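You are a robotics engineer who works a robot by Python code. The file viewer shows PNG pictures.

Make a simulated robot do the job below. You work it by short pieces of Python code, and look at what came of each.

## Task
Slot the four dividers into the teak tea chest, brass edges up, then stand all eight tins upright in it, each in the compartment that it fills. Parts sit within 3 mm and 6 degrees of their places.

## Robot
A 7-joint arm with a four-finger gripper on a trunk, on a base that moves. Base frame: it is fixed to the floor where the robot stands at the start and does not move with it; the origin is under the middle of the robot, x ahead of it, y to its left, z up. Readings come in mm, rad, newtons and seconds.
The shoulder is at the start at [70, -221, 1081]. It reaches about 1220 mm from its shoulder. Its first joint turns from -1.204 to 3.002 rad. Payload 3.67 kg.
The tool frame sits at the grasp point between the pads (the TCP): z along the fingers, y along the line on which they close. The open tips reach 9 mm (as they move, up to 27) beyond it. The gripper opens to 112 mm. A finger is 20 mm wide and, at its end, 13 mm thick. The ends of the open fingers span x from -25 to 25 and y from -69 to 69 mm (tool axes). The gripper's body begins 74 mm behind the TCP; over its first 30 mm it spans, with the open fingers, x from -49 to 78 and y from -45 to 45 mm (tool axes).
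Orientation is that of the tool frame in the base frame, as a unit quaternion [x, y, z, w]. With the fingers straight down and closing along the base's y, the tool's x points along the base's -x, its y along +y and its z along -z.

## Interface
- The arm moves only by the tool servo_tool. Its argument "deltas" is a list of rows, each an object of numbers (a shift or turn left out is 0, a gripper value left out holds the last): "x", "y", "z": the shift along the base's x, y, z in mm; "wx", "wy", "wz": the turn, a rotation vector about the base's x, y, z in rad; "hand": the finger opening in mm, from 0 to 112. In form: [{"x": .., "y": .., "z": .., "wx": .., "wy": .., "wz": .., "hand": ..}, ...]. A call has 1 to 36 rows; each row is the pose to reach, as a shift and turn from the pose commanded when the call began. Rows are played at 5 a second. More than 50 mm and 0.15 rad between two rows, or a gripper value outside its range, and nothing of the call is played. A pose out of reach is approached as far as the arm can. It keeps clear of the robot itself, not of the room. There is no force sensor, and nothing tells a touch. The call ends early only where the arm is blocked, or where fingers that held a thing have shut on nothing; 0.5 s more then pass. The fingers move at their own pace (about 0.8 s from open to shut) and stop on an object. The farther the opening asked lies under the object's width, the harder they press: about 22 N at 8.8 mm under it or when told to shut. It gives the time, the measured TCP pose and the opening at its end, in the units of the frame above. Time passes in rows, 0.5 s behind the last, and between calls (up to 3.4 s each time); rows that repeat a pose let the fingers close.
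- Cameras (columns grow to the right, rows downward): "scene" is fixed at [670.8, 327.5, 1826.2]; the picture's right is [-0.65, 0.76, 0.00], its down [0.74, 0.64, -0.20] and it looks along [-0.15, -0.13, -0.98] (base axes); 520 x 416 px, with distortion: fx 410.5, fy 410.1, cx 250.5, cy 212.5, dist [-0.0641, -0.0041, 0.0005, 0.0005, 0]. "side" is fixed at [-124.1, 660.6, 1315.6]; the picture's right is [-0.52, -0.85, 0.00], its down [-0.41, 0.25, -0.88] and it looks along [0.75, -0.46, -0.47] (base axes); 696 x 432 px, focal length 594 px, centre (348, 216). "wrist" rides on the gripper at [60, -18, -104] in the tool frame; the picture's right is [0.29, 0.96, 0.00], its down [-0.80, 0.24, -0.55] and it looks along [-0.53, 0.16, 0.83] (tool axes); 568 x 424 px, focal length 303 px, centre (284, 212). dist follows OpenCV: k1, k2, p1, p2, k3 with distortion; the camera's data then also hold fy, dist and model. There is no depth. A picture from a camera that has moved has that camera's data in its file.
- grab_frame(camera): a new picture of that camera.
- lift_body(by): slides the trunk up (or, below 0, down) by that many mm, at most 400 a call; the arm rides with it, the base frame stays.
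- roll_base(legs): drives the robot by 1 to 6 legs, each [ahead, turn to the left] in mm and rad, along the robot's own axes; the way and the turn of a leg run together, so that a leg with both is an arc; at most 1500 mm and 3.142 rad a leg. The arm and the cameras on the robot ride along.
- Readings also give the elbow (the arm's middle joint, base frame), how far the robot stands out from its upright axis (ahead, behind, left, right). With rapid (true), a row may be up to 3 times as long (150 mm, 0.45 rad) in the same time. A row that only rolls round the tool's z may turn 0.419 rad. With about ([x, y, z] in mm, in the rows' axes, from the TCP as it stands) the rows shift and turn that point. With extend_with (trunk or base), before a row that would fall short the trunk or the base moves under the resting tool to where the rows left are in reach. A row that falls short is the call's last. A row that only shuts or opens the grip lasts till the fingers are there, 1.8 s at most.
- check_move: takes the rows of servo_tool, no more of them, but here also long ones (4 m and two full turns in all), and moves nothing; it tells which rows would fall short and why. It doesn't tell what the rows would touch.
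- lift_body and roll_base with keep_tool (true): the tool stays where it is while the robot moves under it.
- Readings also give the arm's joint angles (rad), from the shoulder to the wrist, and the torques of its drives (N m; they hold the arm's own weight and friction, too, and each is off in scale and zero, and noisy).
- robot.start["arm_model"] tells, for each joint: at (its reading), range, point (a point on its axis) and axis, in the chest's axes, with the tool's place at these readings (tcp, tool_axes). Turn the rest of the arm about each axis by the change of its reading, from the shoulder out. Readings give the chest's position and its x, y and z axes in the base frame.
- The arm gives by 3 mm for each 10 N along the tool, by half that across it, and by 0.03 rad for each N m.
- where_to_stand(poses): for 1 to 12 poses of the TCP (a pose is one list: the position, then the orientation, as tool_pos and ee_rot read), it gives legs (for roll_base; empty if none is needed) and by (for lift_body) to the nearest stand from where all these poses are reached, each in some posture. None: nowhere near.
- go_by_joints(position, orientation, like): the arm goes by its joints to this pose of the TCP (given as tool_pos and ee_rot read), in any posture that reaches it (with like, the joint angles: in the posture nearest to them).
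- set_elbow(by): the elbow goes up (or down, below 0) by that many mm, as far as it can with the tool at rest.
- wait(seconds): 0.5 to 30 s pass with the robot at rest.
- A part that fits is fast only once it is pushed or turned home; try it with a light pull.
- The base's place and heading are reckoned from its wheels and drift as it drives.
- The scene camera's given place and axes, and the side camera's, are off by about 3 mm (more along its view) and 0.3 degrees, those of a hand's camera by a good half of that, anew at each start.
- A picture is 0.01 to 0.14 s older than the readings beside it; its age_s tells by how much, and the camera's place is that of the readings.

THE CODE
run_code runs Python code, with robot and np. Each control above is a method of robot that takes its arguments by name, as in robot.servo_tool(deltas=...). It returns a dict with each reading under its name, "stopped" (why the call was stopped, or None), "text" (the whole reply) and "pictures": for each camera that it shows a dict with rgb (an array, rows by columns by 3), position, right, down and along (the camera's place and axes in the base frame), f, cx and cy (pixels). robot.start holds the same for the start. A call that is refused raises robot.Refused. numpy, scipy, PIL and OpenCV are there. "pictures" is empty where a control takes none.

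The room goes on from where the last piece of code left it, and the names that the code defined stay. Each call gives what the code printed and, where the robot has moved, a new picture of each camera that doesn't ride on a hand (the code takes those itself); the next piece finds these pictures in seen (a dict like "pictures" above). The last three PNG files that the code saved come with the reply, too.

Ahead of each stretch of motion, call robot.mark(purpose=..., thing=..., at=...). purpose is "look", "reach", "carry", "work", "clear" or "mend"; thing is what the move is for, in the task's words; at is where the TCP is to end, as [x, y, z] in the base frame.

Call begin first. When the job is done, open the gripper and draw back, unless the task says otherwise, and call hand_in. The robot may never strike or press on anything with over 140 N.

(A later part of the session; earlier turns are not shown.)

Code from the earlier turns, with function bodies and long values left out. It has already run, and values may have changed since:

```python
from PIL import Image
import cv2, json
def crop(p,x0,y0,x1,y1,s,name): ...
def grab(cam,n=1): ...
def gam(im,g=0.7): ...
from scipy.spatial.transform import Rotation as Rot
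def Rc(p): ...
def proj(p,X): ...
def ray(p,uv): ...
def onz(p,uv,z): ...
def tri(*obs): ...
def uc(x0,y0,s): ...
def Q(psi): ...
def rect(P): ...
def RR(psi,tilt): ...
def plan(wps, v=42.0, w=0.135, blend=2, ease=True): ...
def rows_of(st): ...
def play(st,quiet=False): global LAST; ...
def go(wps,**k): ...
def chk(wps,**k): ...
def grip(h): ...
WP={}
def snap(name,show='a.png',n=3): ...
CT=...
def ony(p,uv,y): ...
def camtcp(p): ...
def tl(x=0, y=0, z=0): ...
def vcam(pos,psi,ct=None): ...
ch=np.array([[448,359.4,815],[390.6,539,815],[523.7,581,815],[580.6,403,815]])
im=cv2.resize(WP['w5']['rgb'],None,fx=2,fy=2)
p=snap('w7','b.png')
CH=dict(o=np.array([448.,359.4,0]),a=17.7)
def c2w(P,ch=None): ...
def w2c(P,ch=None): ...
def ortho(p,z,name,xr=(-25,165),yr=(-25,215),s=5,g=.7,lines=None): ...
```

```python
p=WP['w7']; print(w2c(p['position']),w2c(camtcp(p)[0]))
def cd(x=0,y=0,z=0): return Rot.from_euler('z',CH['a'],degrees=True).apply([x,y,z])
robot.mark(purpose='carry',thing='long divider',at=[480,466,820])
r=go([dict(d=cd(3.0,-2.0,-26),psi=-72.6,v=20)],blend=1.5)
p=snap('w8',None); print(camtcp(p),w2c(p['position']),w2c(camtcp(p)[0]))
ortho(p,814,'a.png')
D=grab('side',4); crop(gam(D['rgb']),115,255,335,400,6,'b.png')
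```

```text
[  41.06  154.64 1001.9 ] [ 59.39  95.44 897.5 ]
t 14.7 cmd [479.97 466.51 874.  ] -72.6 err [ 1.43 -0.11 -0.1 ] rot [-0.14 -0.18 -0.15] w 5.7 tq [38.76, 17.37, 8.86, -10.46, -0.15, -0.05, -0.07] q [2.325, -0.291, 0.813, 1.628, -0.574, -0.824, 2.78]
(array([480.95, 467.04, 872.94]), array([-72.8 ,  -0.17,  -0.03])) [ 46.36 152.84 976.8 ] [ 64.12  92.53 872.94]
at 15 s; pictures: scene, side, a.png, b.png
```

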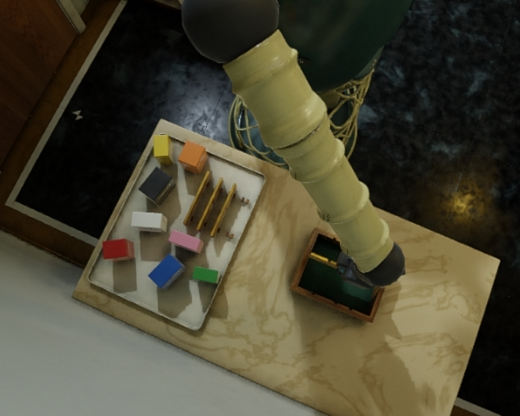

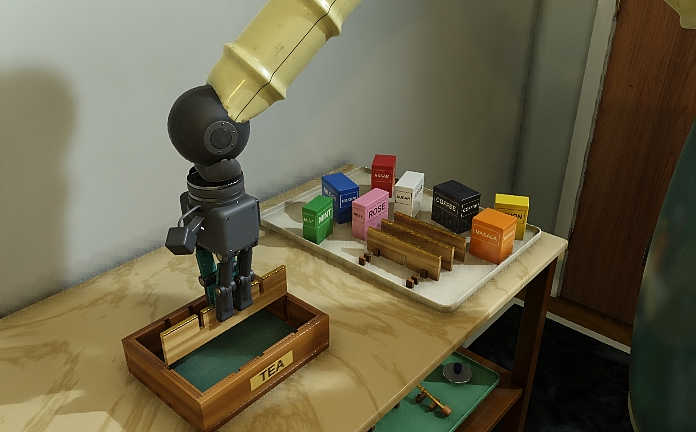

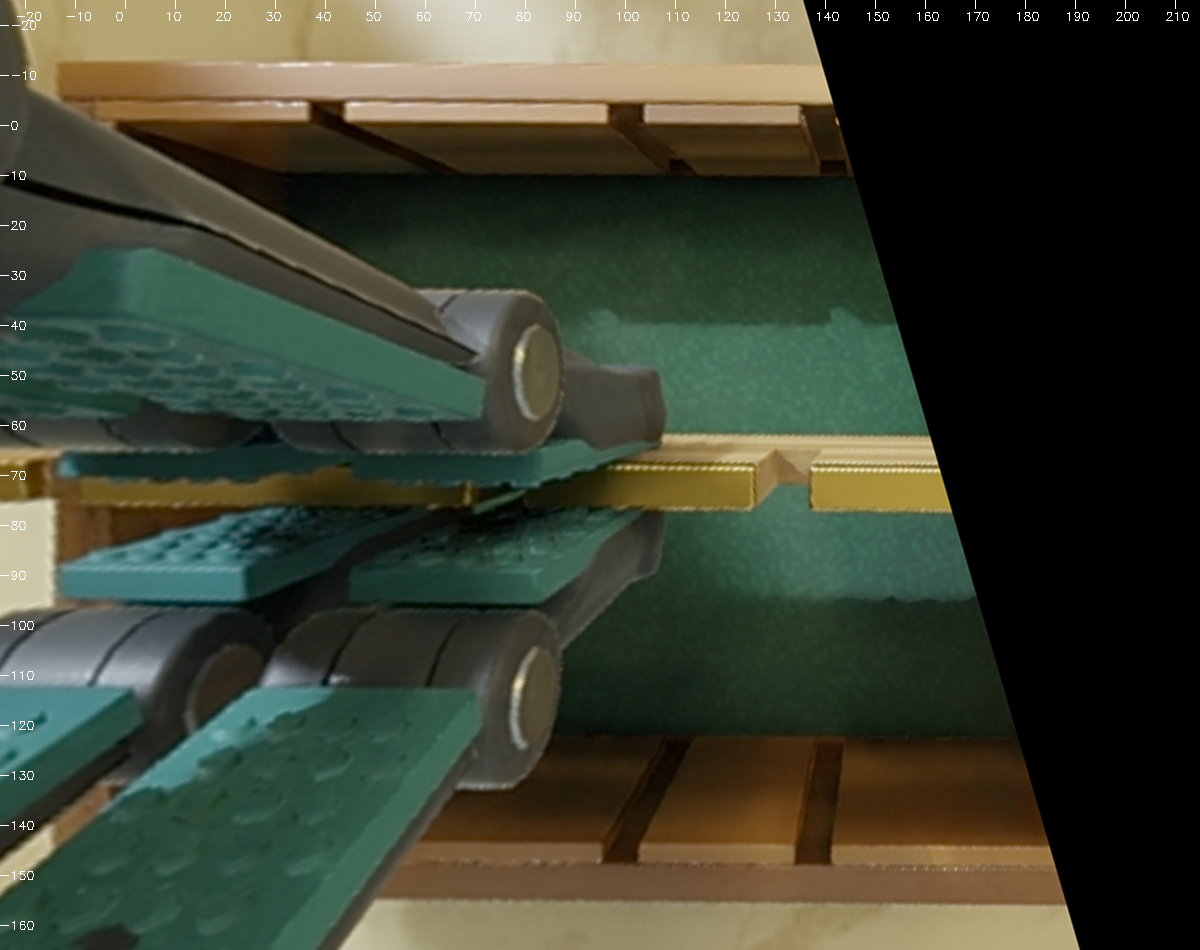

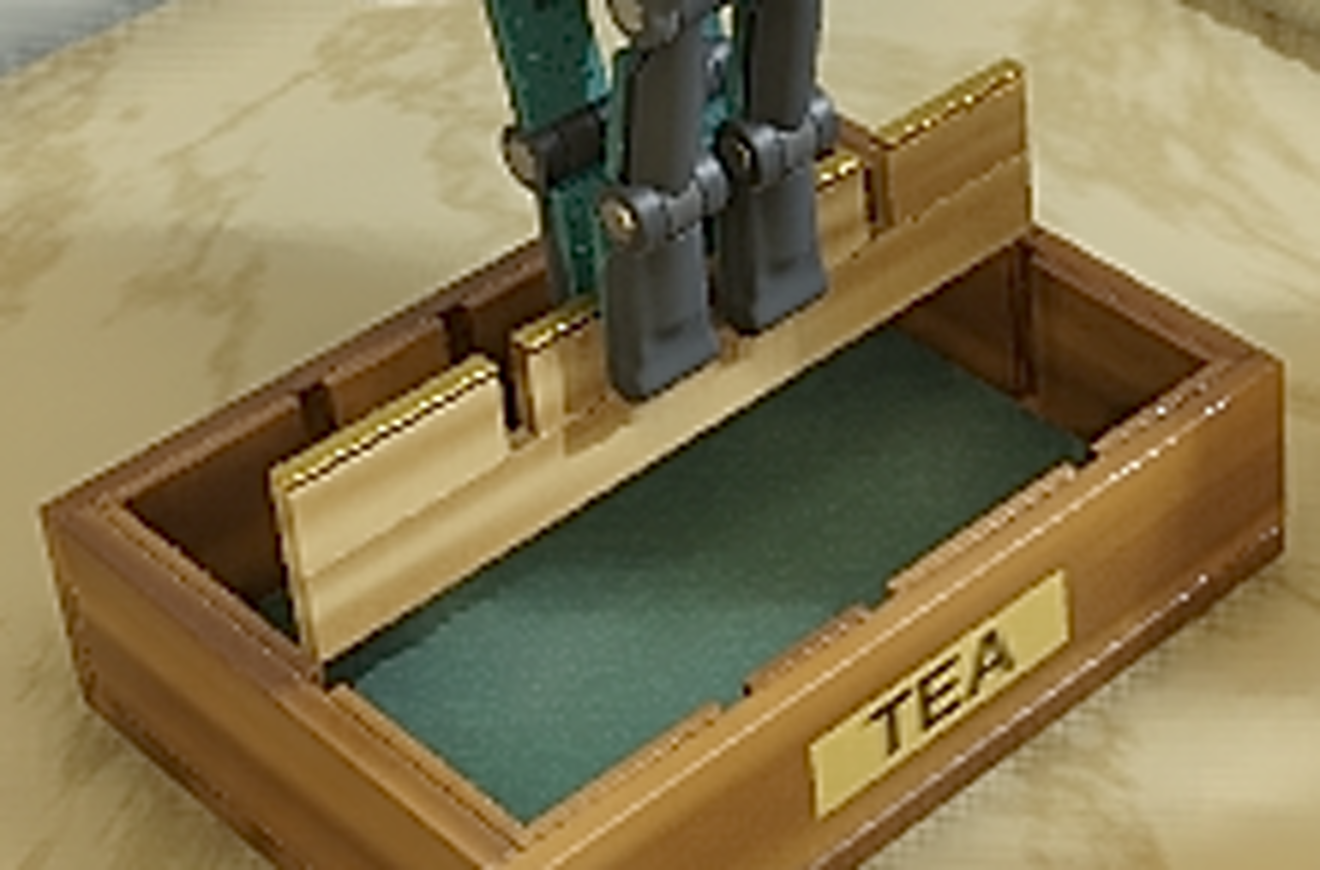

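```python
r=go([dict(d=cd(-0.8,-0.2,-1.5),psi=-72.55,n=1),dict(d=[0,0,-9],v=5)],blend=1)
p=snap('w9',None); print(camtcp(p),w2c(p['position']),w2c(camtcp(p)[0]))
ortho(p,814,'a.png')
D=grab('side',4); crop(gam(D['rgb']),115,255,335,400,6,'b.png')
crop(np.hstack([gam(WP[k]['rgb'])[0:140,280:370] for k in('w8','w9')]),0,0,180,140,6,'c.png')
```

```text
t 15.9 cmd [479.26 466.07 863.5 ] -72.55 err [ 1.64  2.13 -1.4 ] rot [-0.14 -0.18 -0.2 ] w 5.7 tq [40.33, 17.44, 8.55, -10.02, -0.17, -0.02, -0.03] q [2.318, -0.302, 0.803, 1.63, -0.574, -0.806, 2.782]
(array([482.25, 465.53, 862.84]), array([-72.9 ,  -0.22,  -0.12])) [ 47.21 151.21 966.6 ] [ 64.9   90.7  862.84]
at 16 s; pictures: scene, side, a.png, b.png, c.png
```

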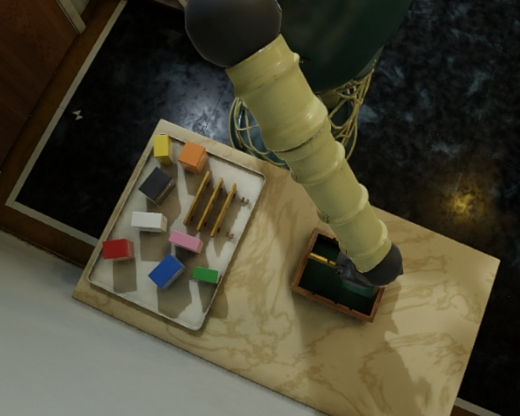

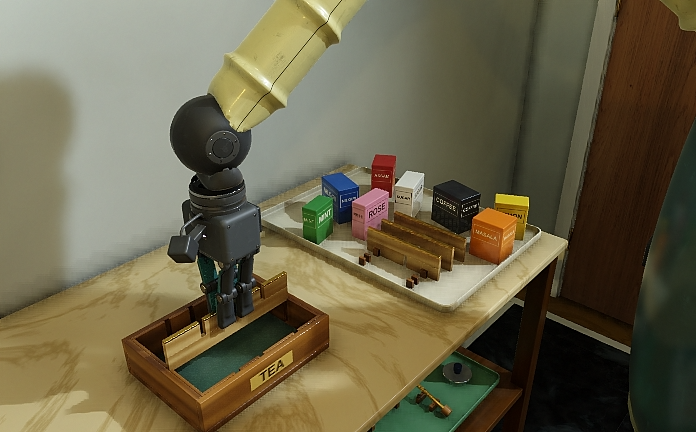

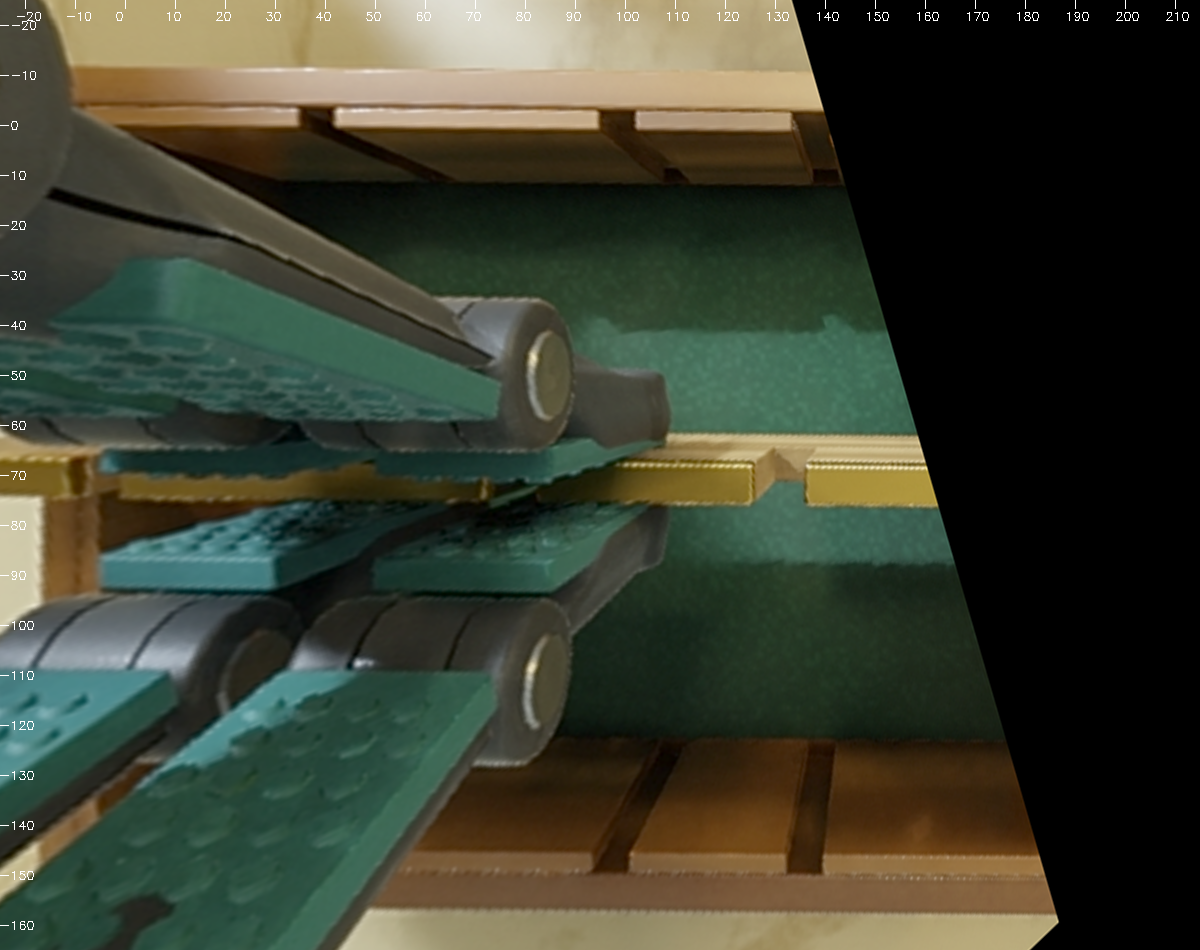

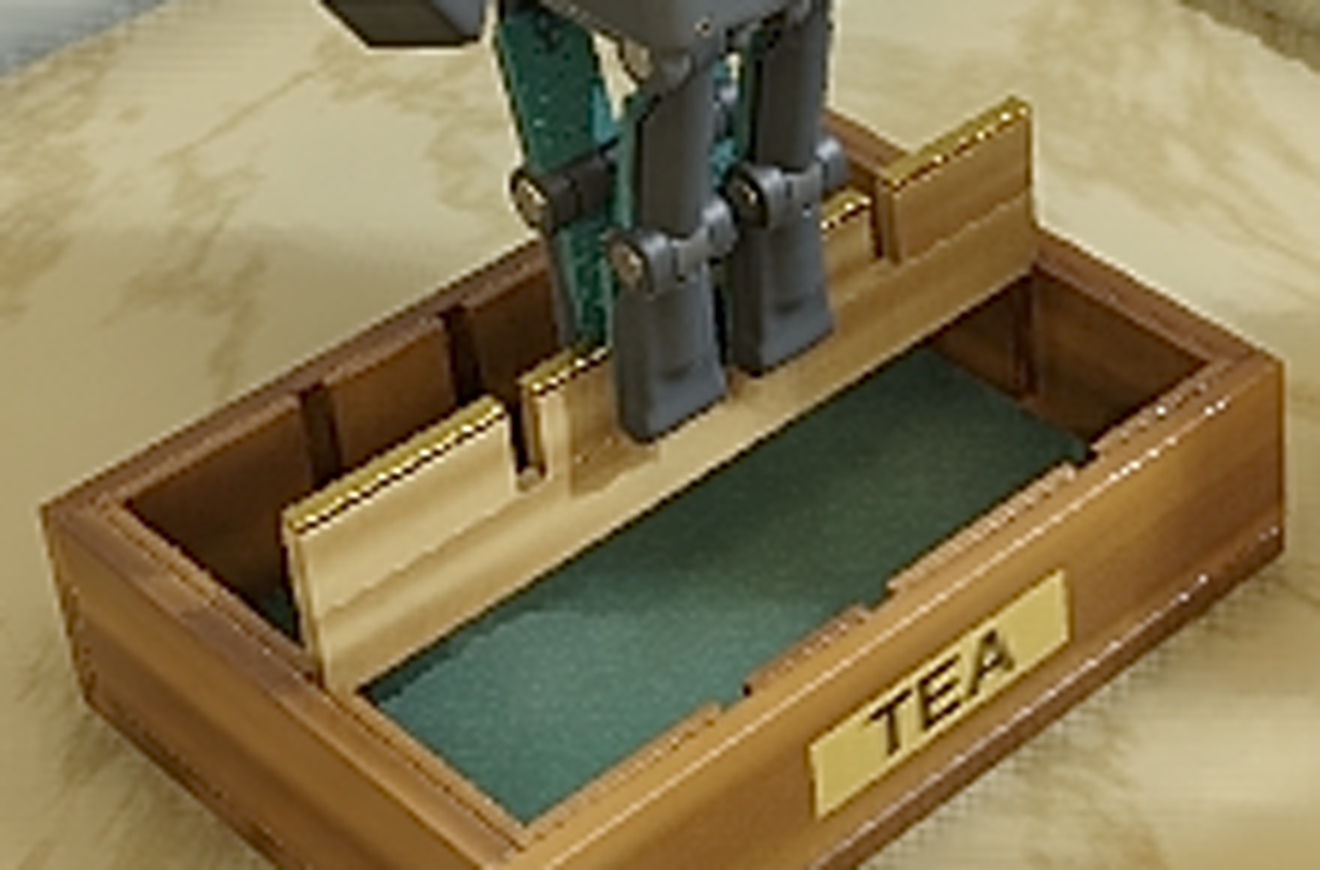

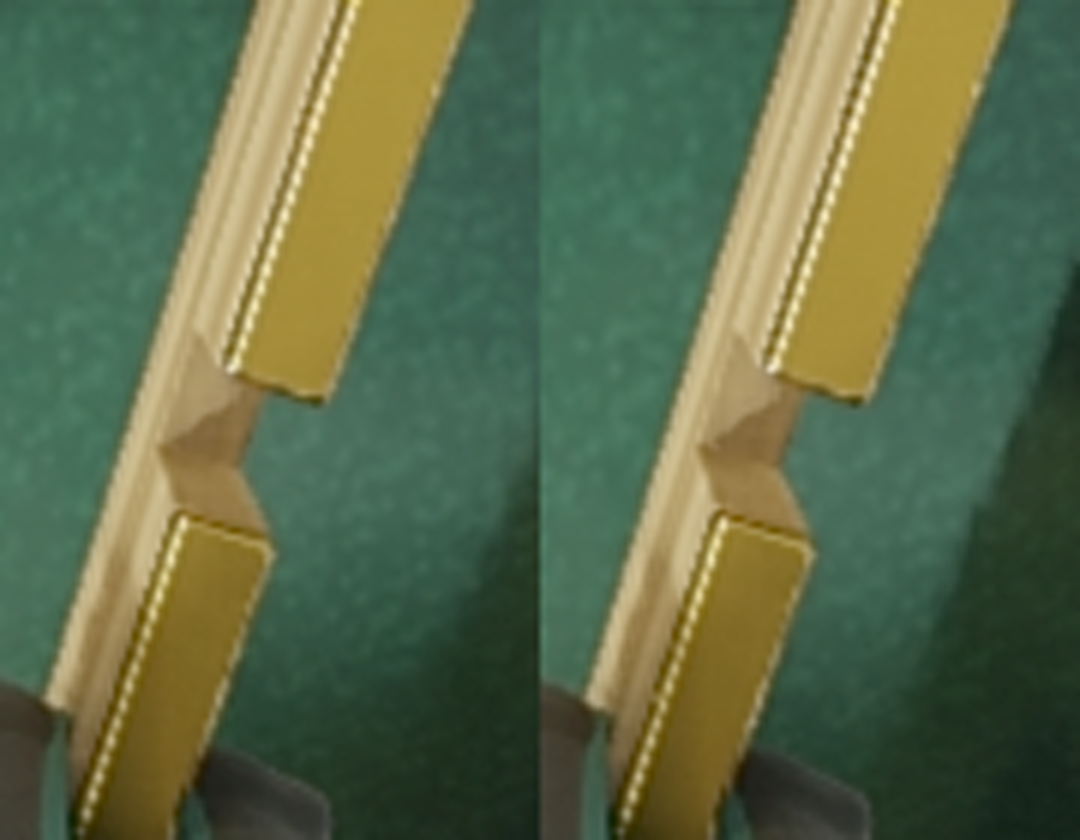

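```python
r=go([dict(z=828,v=14),dict(z=821.5,v=5)],blend=1)
p=snap('w10','c.png'); print(camtcp(p),w2c(p['position']),w2c(camtcp(p)[0]))
ortho(p,814,'a.png')
D=grab('side',4); crop(gam(D['rgb']),115,255,335,400,6,'b.png')
```

```text
t 17.1 cmd [479.26 466.07 821.5 ] -72.55 err [ 2.44  2.63 -0.5 ] rot [ 0.02 -0.16 -0.2 ] w 5.7 tq [40.53, 15.88, 8.87, -9.27, -0.18, -0.25, -0.06] q [2.258, -0.321, 0.782, 1.627, -0.625, -0.763, 2.817]
(array([480.8 , 466.15, 820.56]), array([-72.83,  -0.16,   0.04])) [ 45.96 151.92 924.5 ] [ 63.7   91.73 820.56]
at 17 s; pictures: scene, side, c.png, a.png, b.png
```

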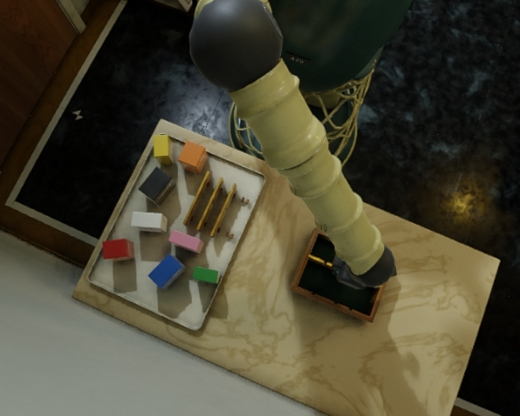

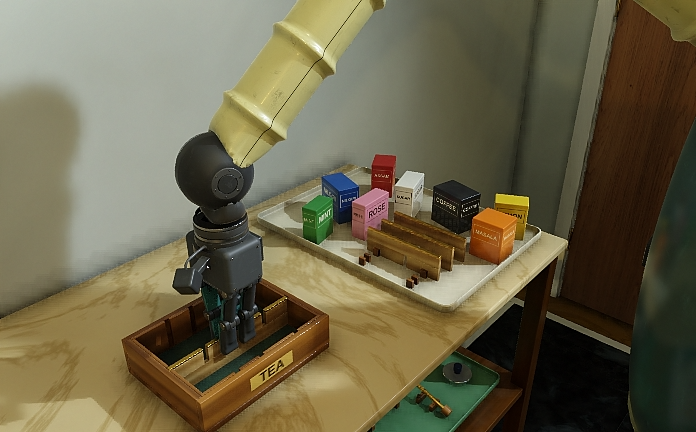

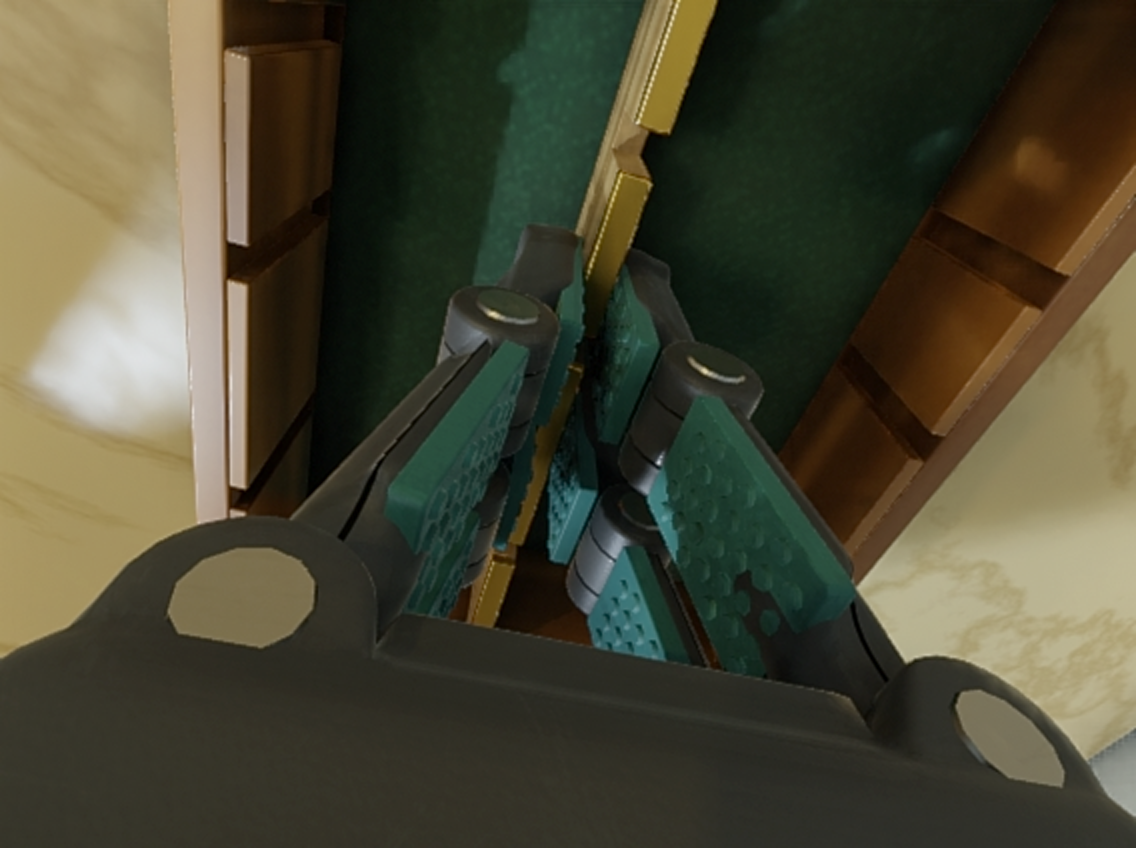

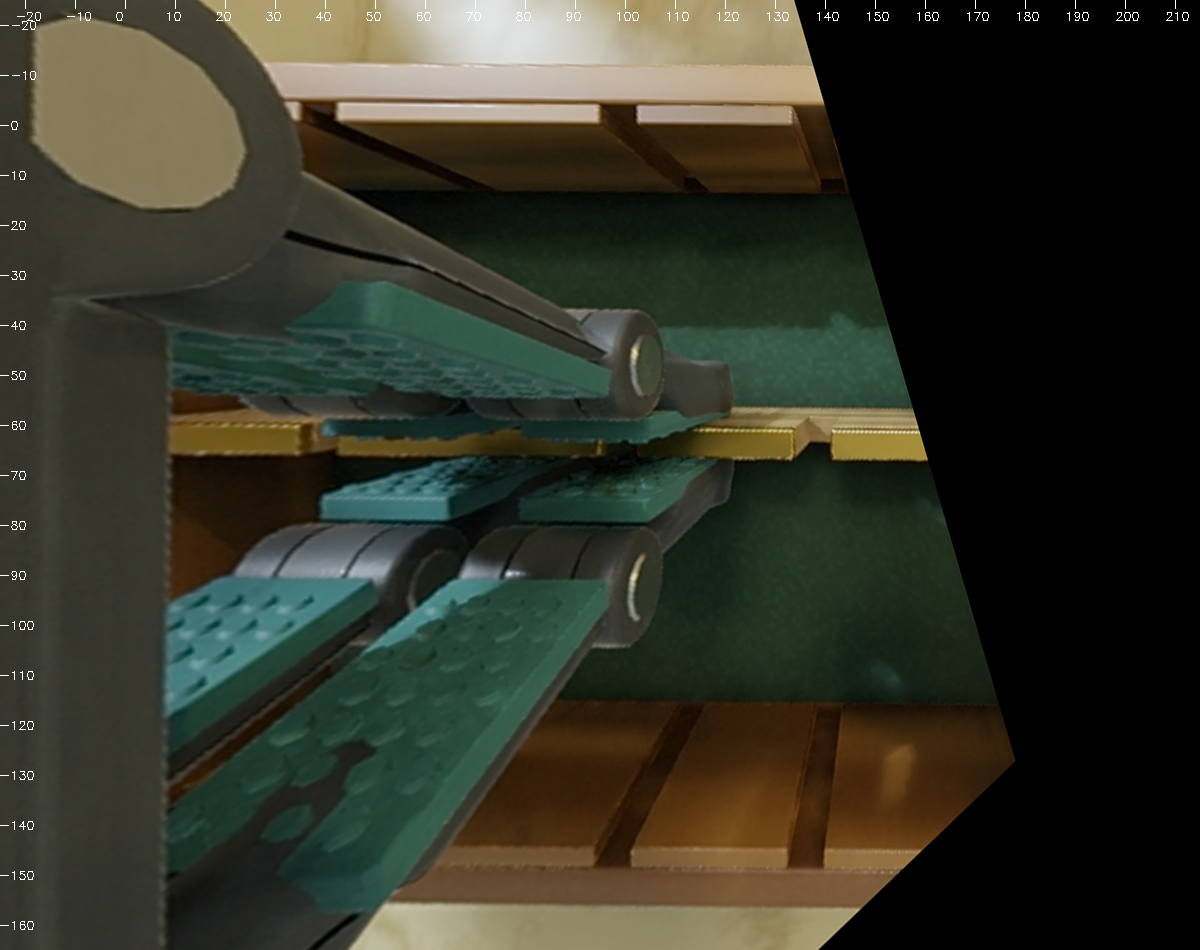

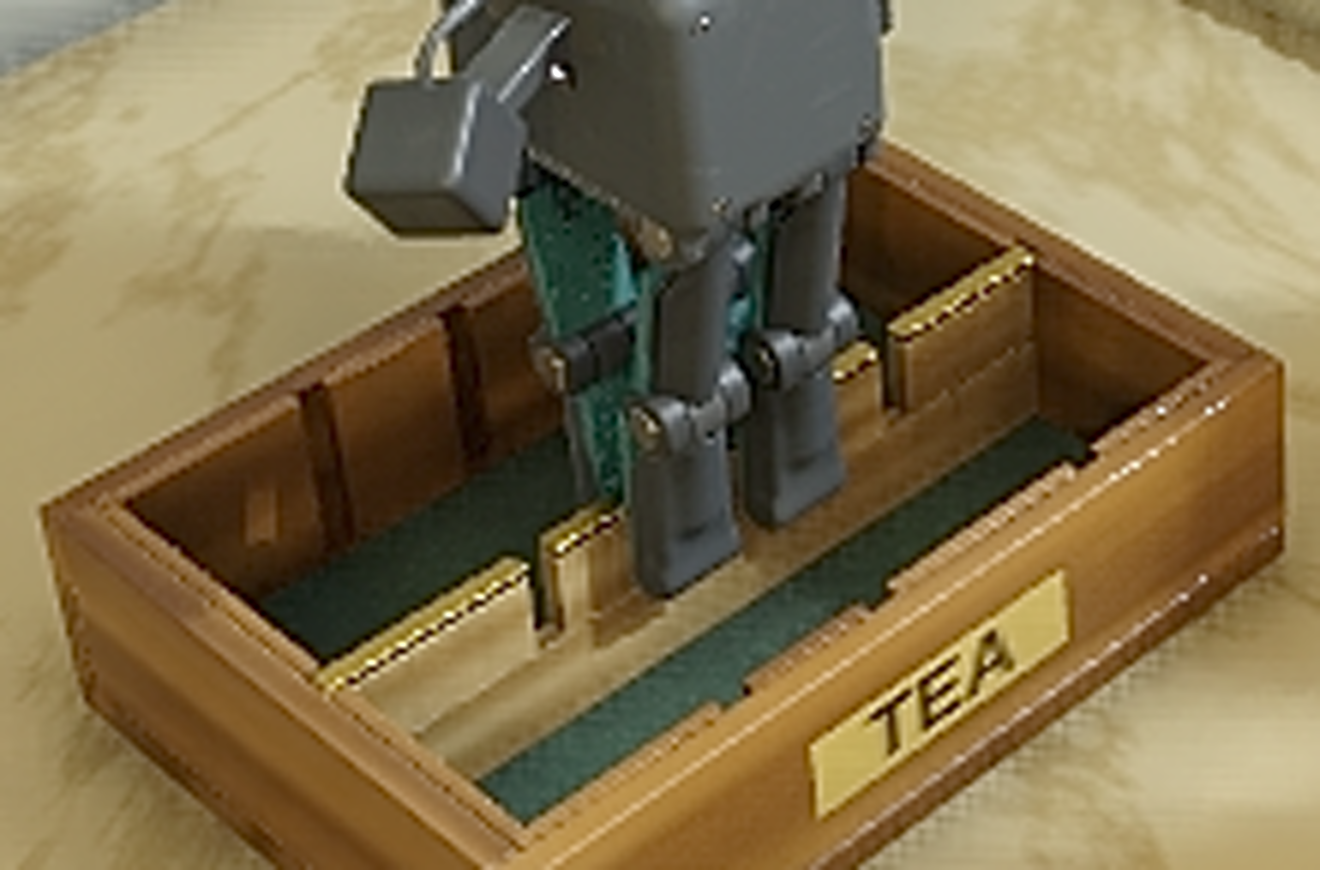

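```python
for uv in [(432,0),(374,430),(171,0),(196,520),(28,521)]: print(onz(CT,np.array(uv)/2,6))
for uv in [(283,172),(289,197),(117,122),(122,150),(442,248)]: print(onz(CT,np.array(uv)/2,52))
robot.mark(purpose='work',thing='long divider',at=[479.3,466,818.5])
r=go([dict(z=818.5,v=4)],blend=0.5)
snap('w11',None)
robot.mark(purpose='clear',thing='long divider',at=[479.3,466,870])
r=grip(24)
b5=WP['w5']['cmd']['p']
g1=b5+Q(16.6).apply([8,-38.3,0]); g1[2]=846
robot.mark(purpose='reach',thing='first cross divider',at=g1.tolist())
r=go([dict(z=880,v=35),dict(p=[g1[0],g1[1],885],psi=17.0),dict(p=g1,v=25)])
p=snap('c1a'); print(camtcp(p))
D=grab('side',4); crop(gam(D['rgb']),115,255,335,400,6,'b.png')
crop(gam(p['rgb']),230,0,400,290,4,'c.png')
```

```text
[ 56.63 -38.09   6.  ]
[-23.84 -37.2    6.  ]
[ 45.45 -75.26   6.  ]
[-63.06 -75.58   6.  ]
[ -75.2  -114.82    6.  ]
[ 10.93 -75.27  52.  ]
[  5.34 -73.62  52.  ]
[  11.1  -112.59   52.  ]
[   4.99 -112.09   52.  ]
[  3.66 -35.11  52.  ]
t 17.7 cmd [479.26 466.07 818.5 ] -72.55 err [2.54 2.33 2.3 ] rot [ 0.02 -0.16 -0.2 ] w 5.7 tq [35.64, 13.55, 6.85, -7.95, -0.06, 0.03, -0.13] q [2.258, -0.321, 0.78, 1.627, -0.625, -0.763, 2.815]
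t 18.4 cmd [479.26 466.07 818.5 ] -72.55 err [ 1.24  1.83 -1.1 ] rot [ 0.02 -0.16 -0.2 ] w 24.0 tq [40.57, 16.83, 8.58, -9.45, -0.15, -0.03, -0.05] q [2.255, -0.325, 0.777, 1.627, -0.625, -0.757, 2.817]
t 22.2 cmd [548.41 134.26 846.  ] 17.0 err [ 1.59  1.04 -1.2 ] rot [-0.02  0.11 -0.32] w 24.0 tq [39.3, -4.24, 13.13, -4.07, -0.16, -0.06, -0.09] q [2.262, 0.407, 0.757, 2.19, -1.23, -0.857, 1.421]
(array([548.48, 133.58, 843.84]), array([16.64,  0.08,  0.03]))
at 22 s; pictures: scene, side, a.png, b.png, c.png
```

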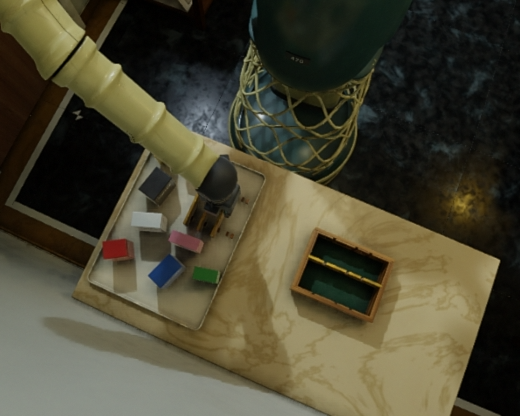

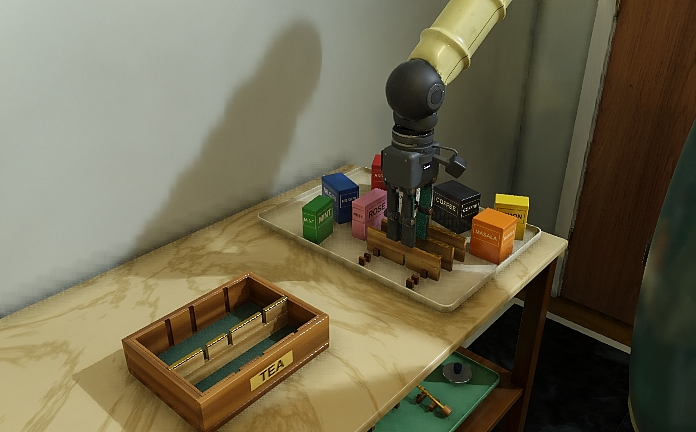

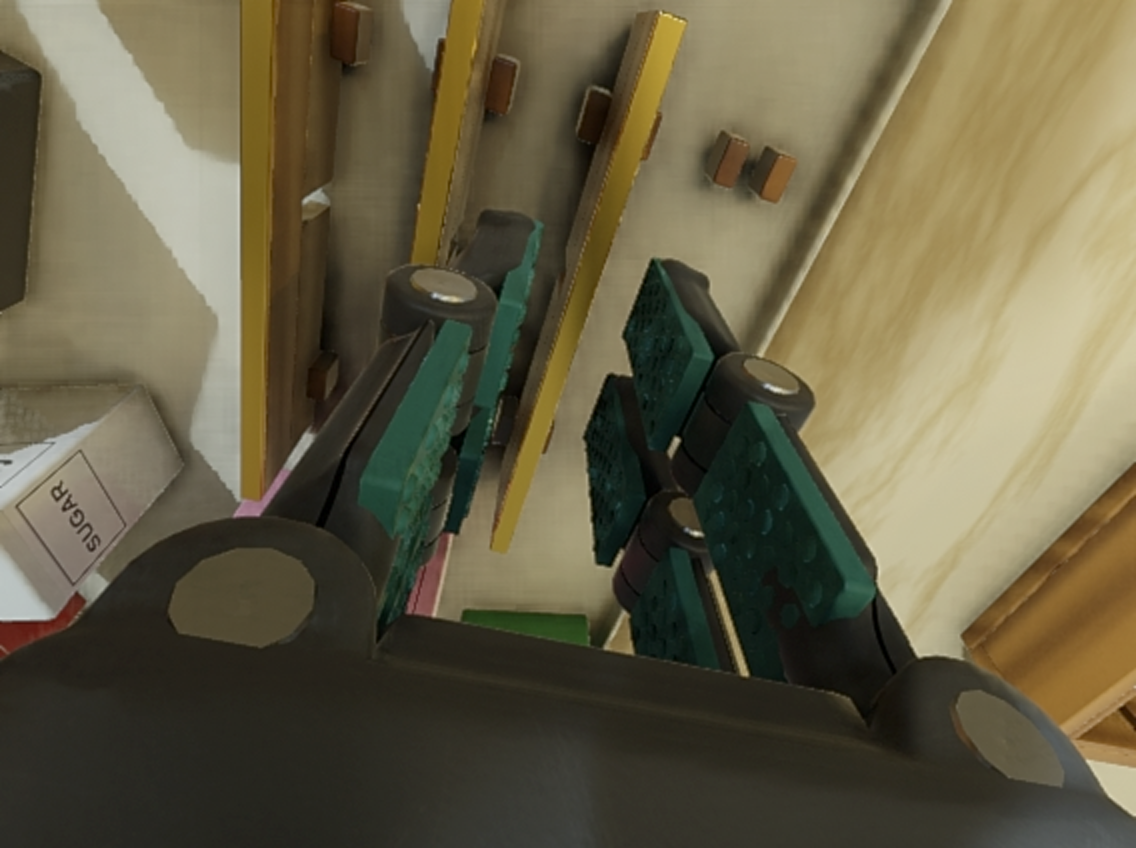

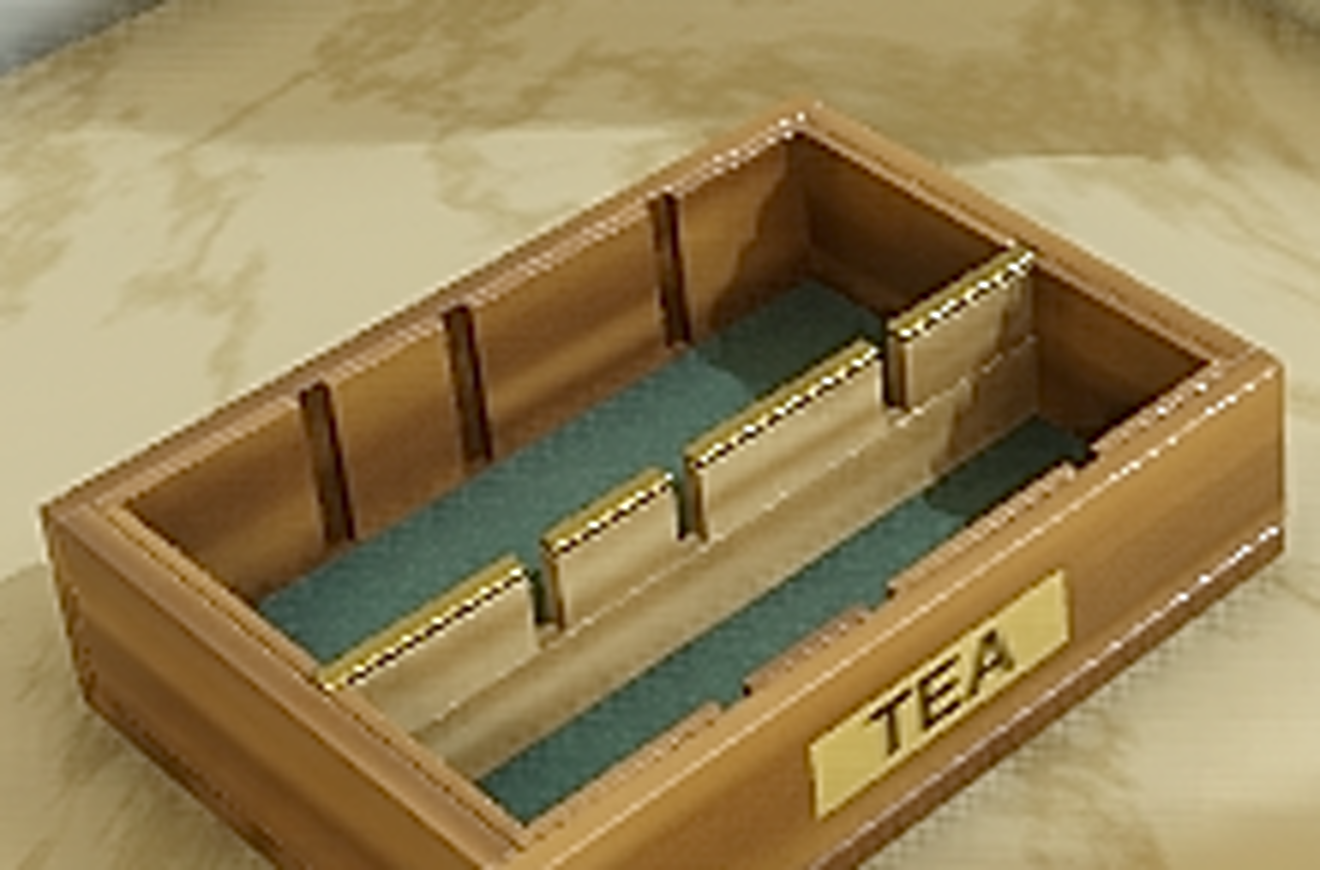

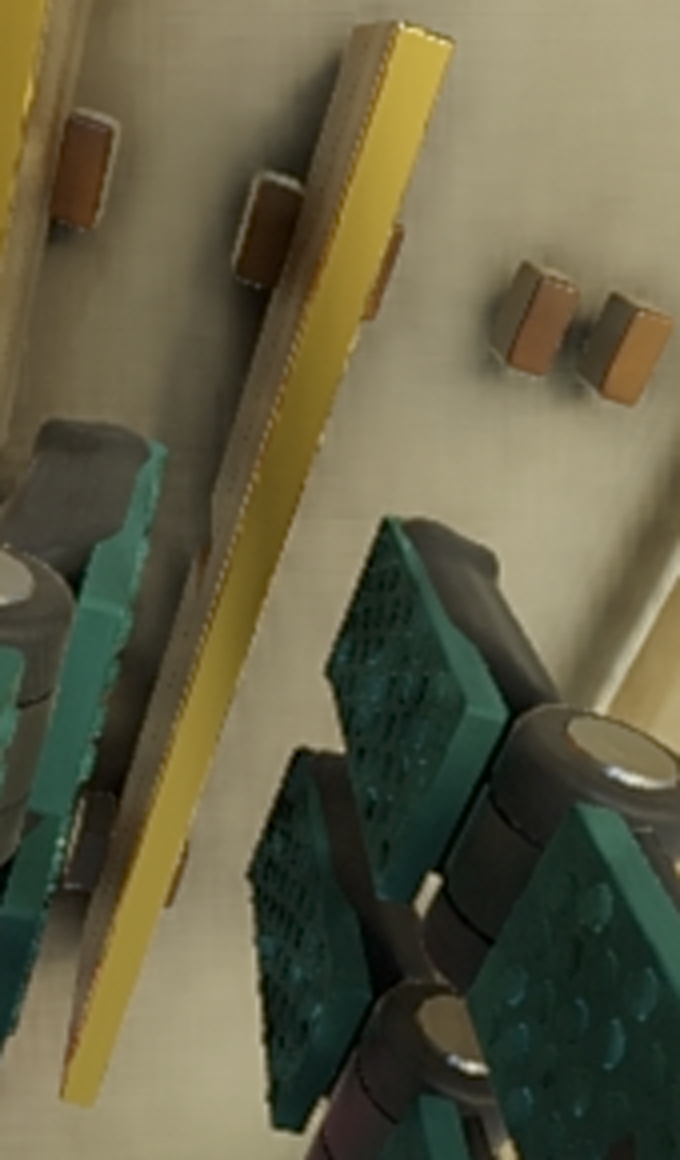

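```python
a=uc(230,0,4)
for z in (34.5,36):
    print([onz(CT,a(*q),z) for q in [(395,20),(456,40),(62,1102),(94,1107)]])
print([onz(CT,a(*q),80.5) for q in [(353,25),(212,497),(195,556)]])
print(LAST['elbow'],LAST['trunk travel left (down, up)'])
crop(gam(p['rgb'],.5),260,100,310,170,14,'a.png')
```

```text
[array([66.48, -2.29, 34.5 ]), array([66.69,  3.83, 34.5 ]), array([-81.87,  -0.93,  34.5 ]), array([-81.49,   4.21,  34.5 ])]
[array([66.55, -2.12, 36.  ]), array([66.76,  4.07, 36.  ]), array([-83.41,  -0.75,  36.  ]), array([-83.02,   4.45,  36.  ])]
[array([66.63, -1.95, 80.5 ]), array([ 4.17, -1.81, 80.5 ]), array([-5.57, -1.7 , 80.5 ])]
[566.7, -235.3, 1374.1] [-529.0, 311.0]
at 22 s; pictures: a.png
```

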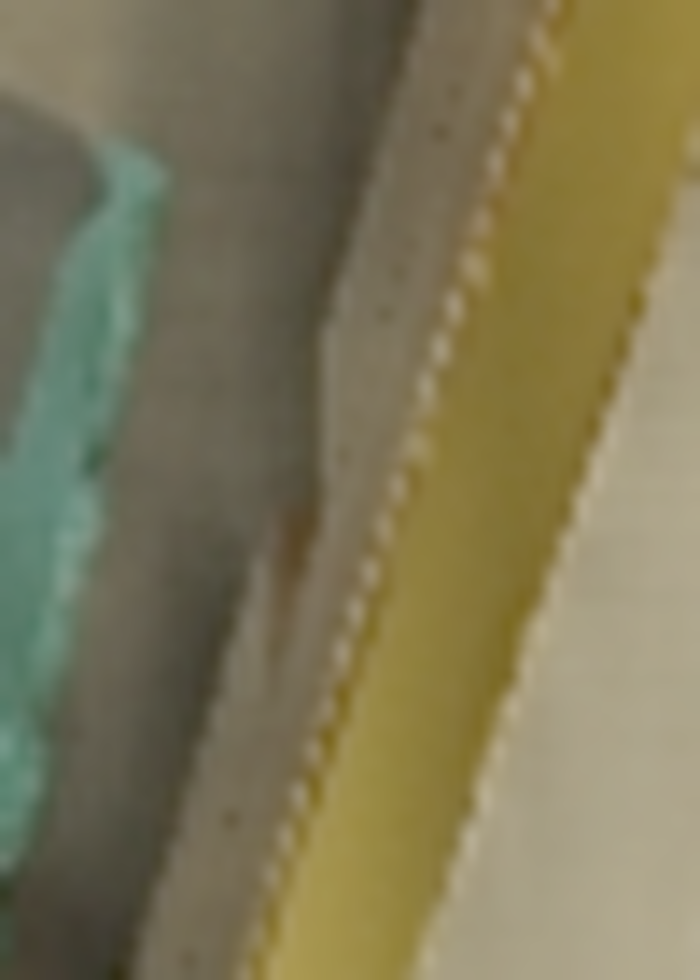

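```python
r=go([dict(d=tl(0.7,1.2,24),psi=17.3,v=22)],blend=1.2)
r=grip(0)
p=snap('c1b',None); print(camtcp(p))
# long divider TCP (cmd 479.26,466.07) was at chest X=63.2, and Y = groove3-45.5
CH=dict(o=np.zeros(3),a=17.3)
G=[41.3,100.3,138.4]
CH['o']=np.array([479.26,466.07,0])-cd(63.0,G[2]-45.4)
print(CH)
t=c2w([63.0,G[0],881])
robot.mark(purpose='carry',thing='first cross divider',at=c2w([63,G[0],826]).tolist())
r=go([dict(z=900,v=35),dict(p=t+[0,0,22],psi=17.5),dict(p=t,v=16)])
p=snap('c1c','c.png'); print(camtcp(p),w2c(p['position']),w2c(camtcp(p)[0]))
ortho(p,815.7,'a.png')
D=grab('side',4); crop(gam(D['rgb']),115,235,335,400,6,'b.png')
```

```text
t 23.4 cmd [547.39 135.21 822.  ] 17.3 err [ 1.21 -0.01 -1.4 ] rot [-0.02  0.11 -0.16] w 24.0 tq [39.83, -3.24, 13.31, -3.37, -0.2, -0.08, -0.06] q [2.229, 0.387, 0.737, 2.185, -1.274, -0.826, 1.44]
t 24.2 cmd [547.39 135.21 822.  ] 17.3 err [ 1.31 -0.11 -1.5 ] rot [-0.02  0.11 -0.16] w 6.1 tq [39.05, -3.76, 13.24, -3.66, -0.09, -0.25, -0.1] q [2.229, 0.387, 0.737, 2.185, -1.272, -0.826, 1.44]
(array([549.93, 135.64, 821.13]), array([17.22,  0.14, -0.06]))
{'o': array([446.77, 358.54,   0.  ]), 'a': 17.3}
t 27.2 cmd [494.63 416.71 881.  ] 17.5 err [ 0.27  1.69 -1.6 ] rot [-0.02  0.11 -0.36] w 6.1 tq [43.63, 9.09, 14.64, -7.26, -0.17, 0.0, -0.07] q [2.149, -0.051, 1.011, 1.731, -0.981, -0.99, 1.452]
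(array([495.68, 418.24, 878.73]), array([17.22,  0.11,  0.05])) [  4.6   24.39 982.8 ] [ 64.45  42.45 878.73]
at 27 s; pictures: scene, side, c.png, a.png, b.png
```

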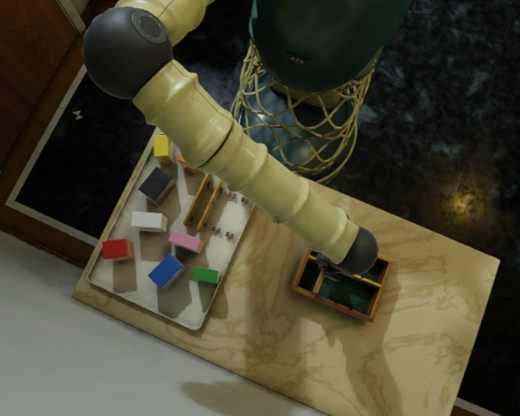

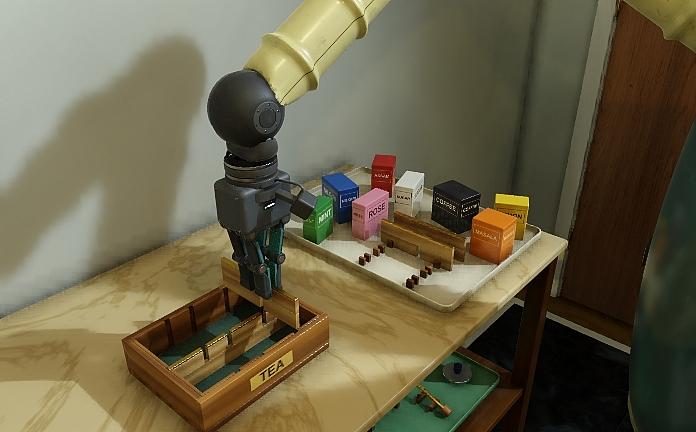

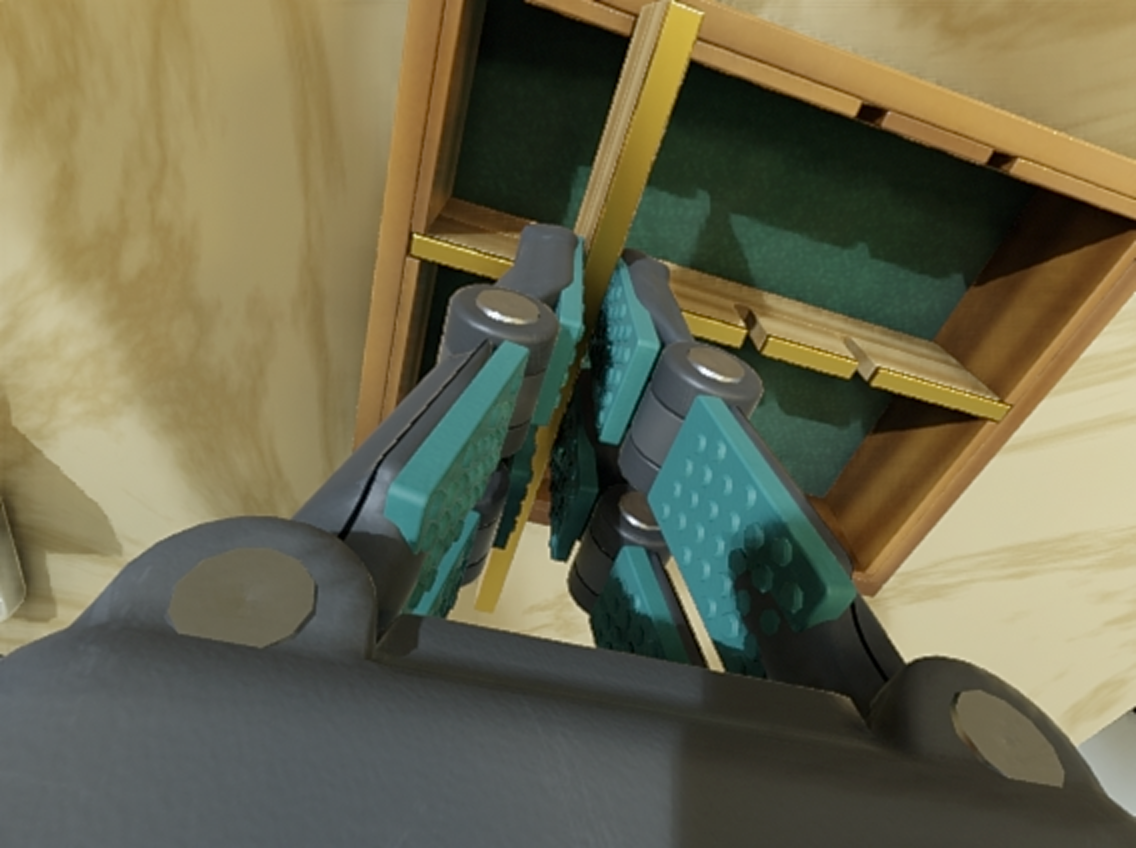

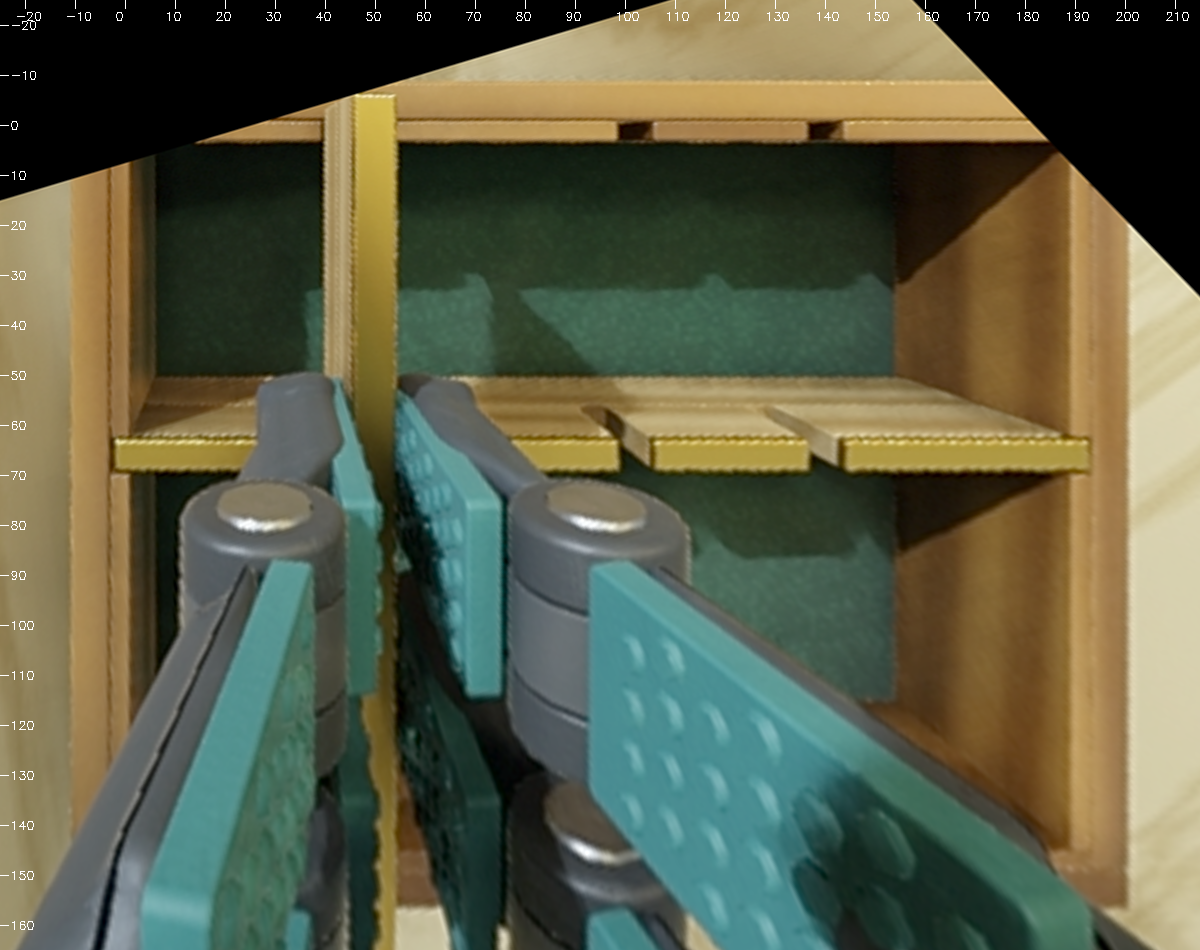

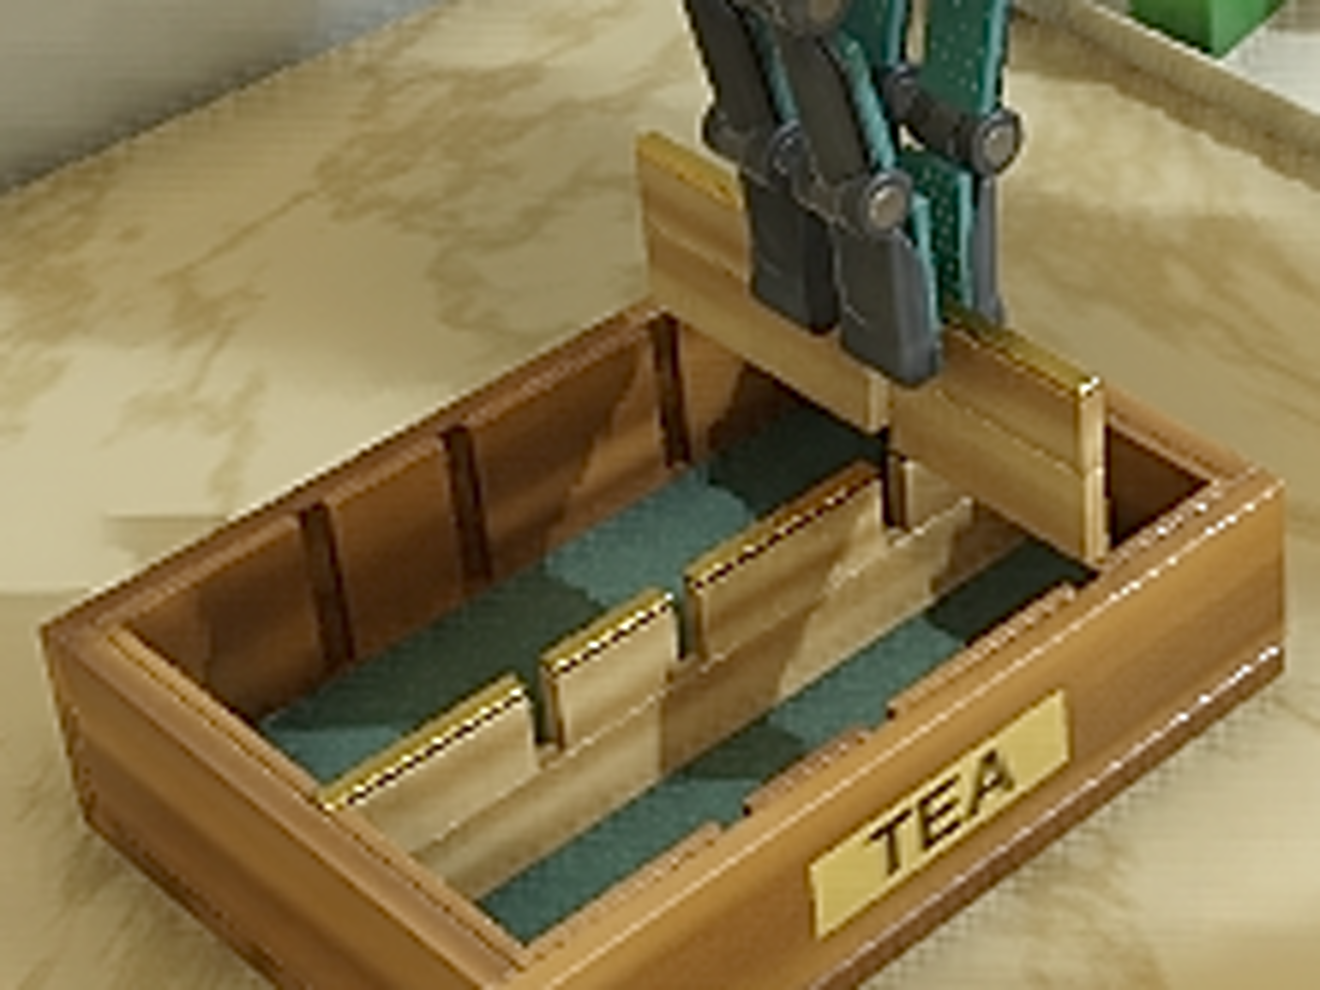

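```python
r=go([dict(d=cd(2.4,0.85,-2),n=1.5),dict(d=[0,0,-9],v=5)],blend=1)
p=snap('c1d',None); print(camtcp(p),w2c(p['position']),w2c(camtcp(p)[0]))
ortho(p,815.7,'a.png')
D=grab('side',4); crop(gam(D['rgb']),115,235,335,400,6,'b.png')
crop(np.hstack([gam(WP[k]['rgb'])[0:320,225:370] for k in('c1c','c1d')]),0,0,290,320,4,'c.png')
```

```text
t 28.6 cmd [496.67 418.23 870.  ] 17.5 err [ 1.73 -0.33 -0.6 ] rot [-0.02  0.11 -0.36] w 6.1 tq [43.0, 8.71, 14.45, -7.71, -0.19, -0.08, -0.1] q [2.138, -0.058, 0.998, 1.724, -0.986, -0.977, 1.45]
(array([498.84, 418.54, 868.49]), array([17.1 ,  0.01, -0.  ])) [  7.51  24.01 972.5 ] [ 67.56  41.8  868.49]
at 29 s; pictures: scene, side, a.png, b.png, c.png
```

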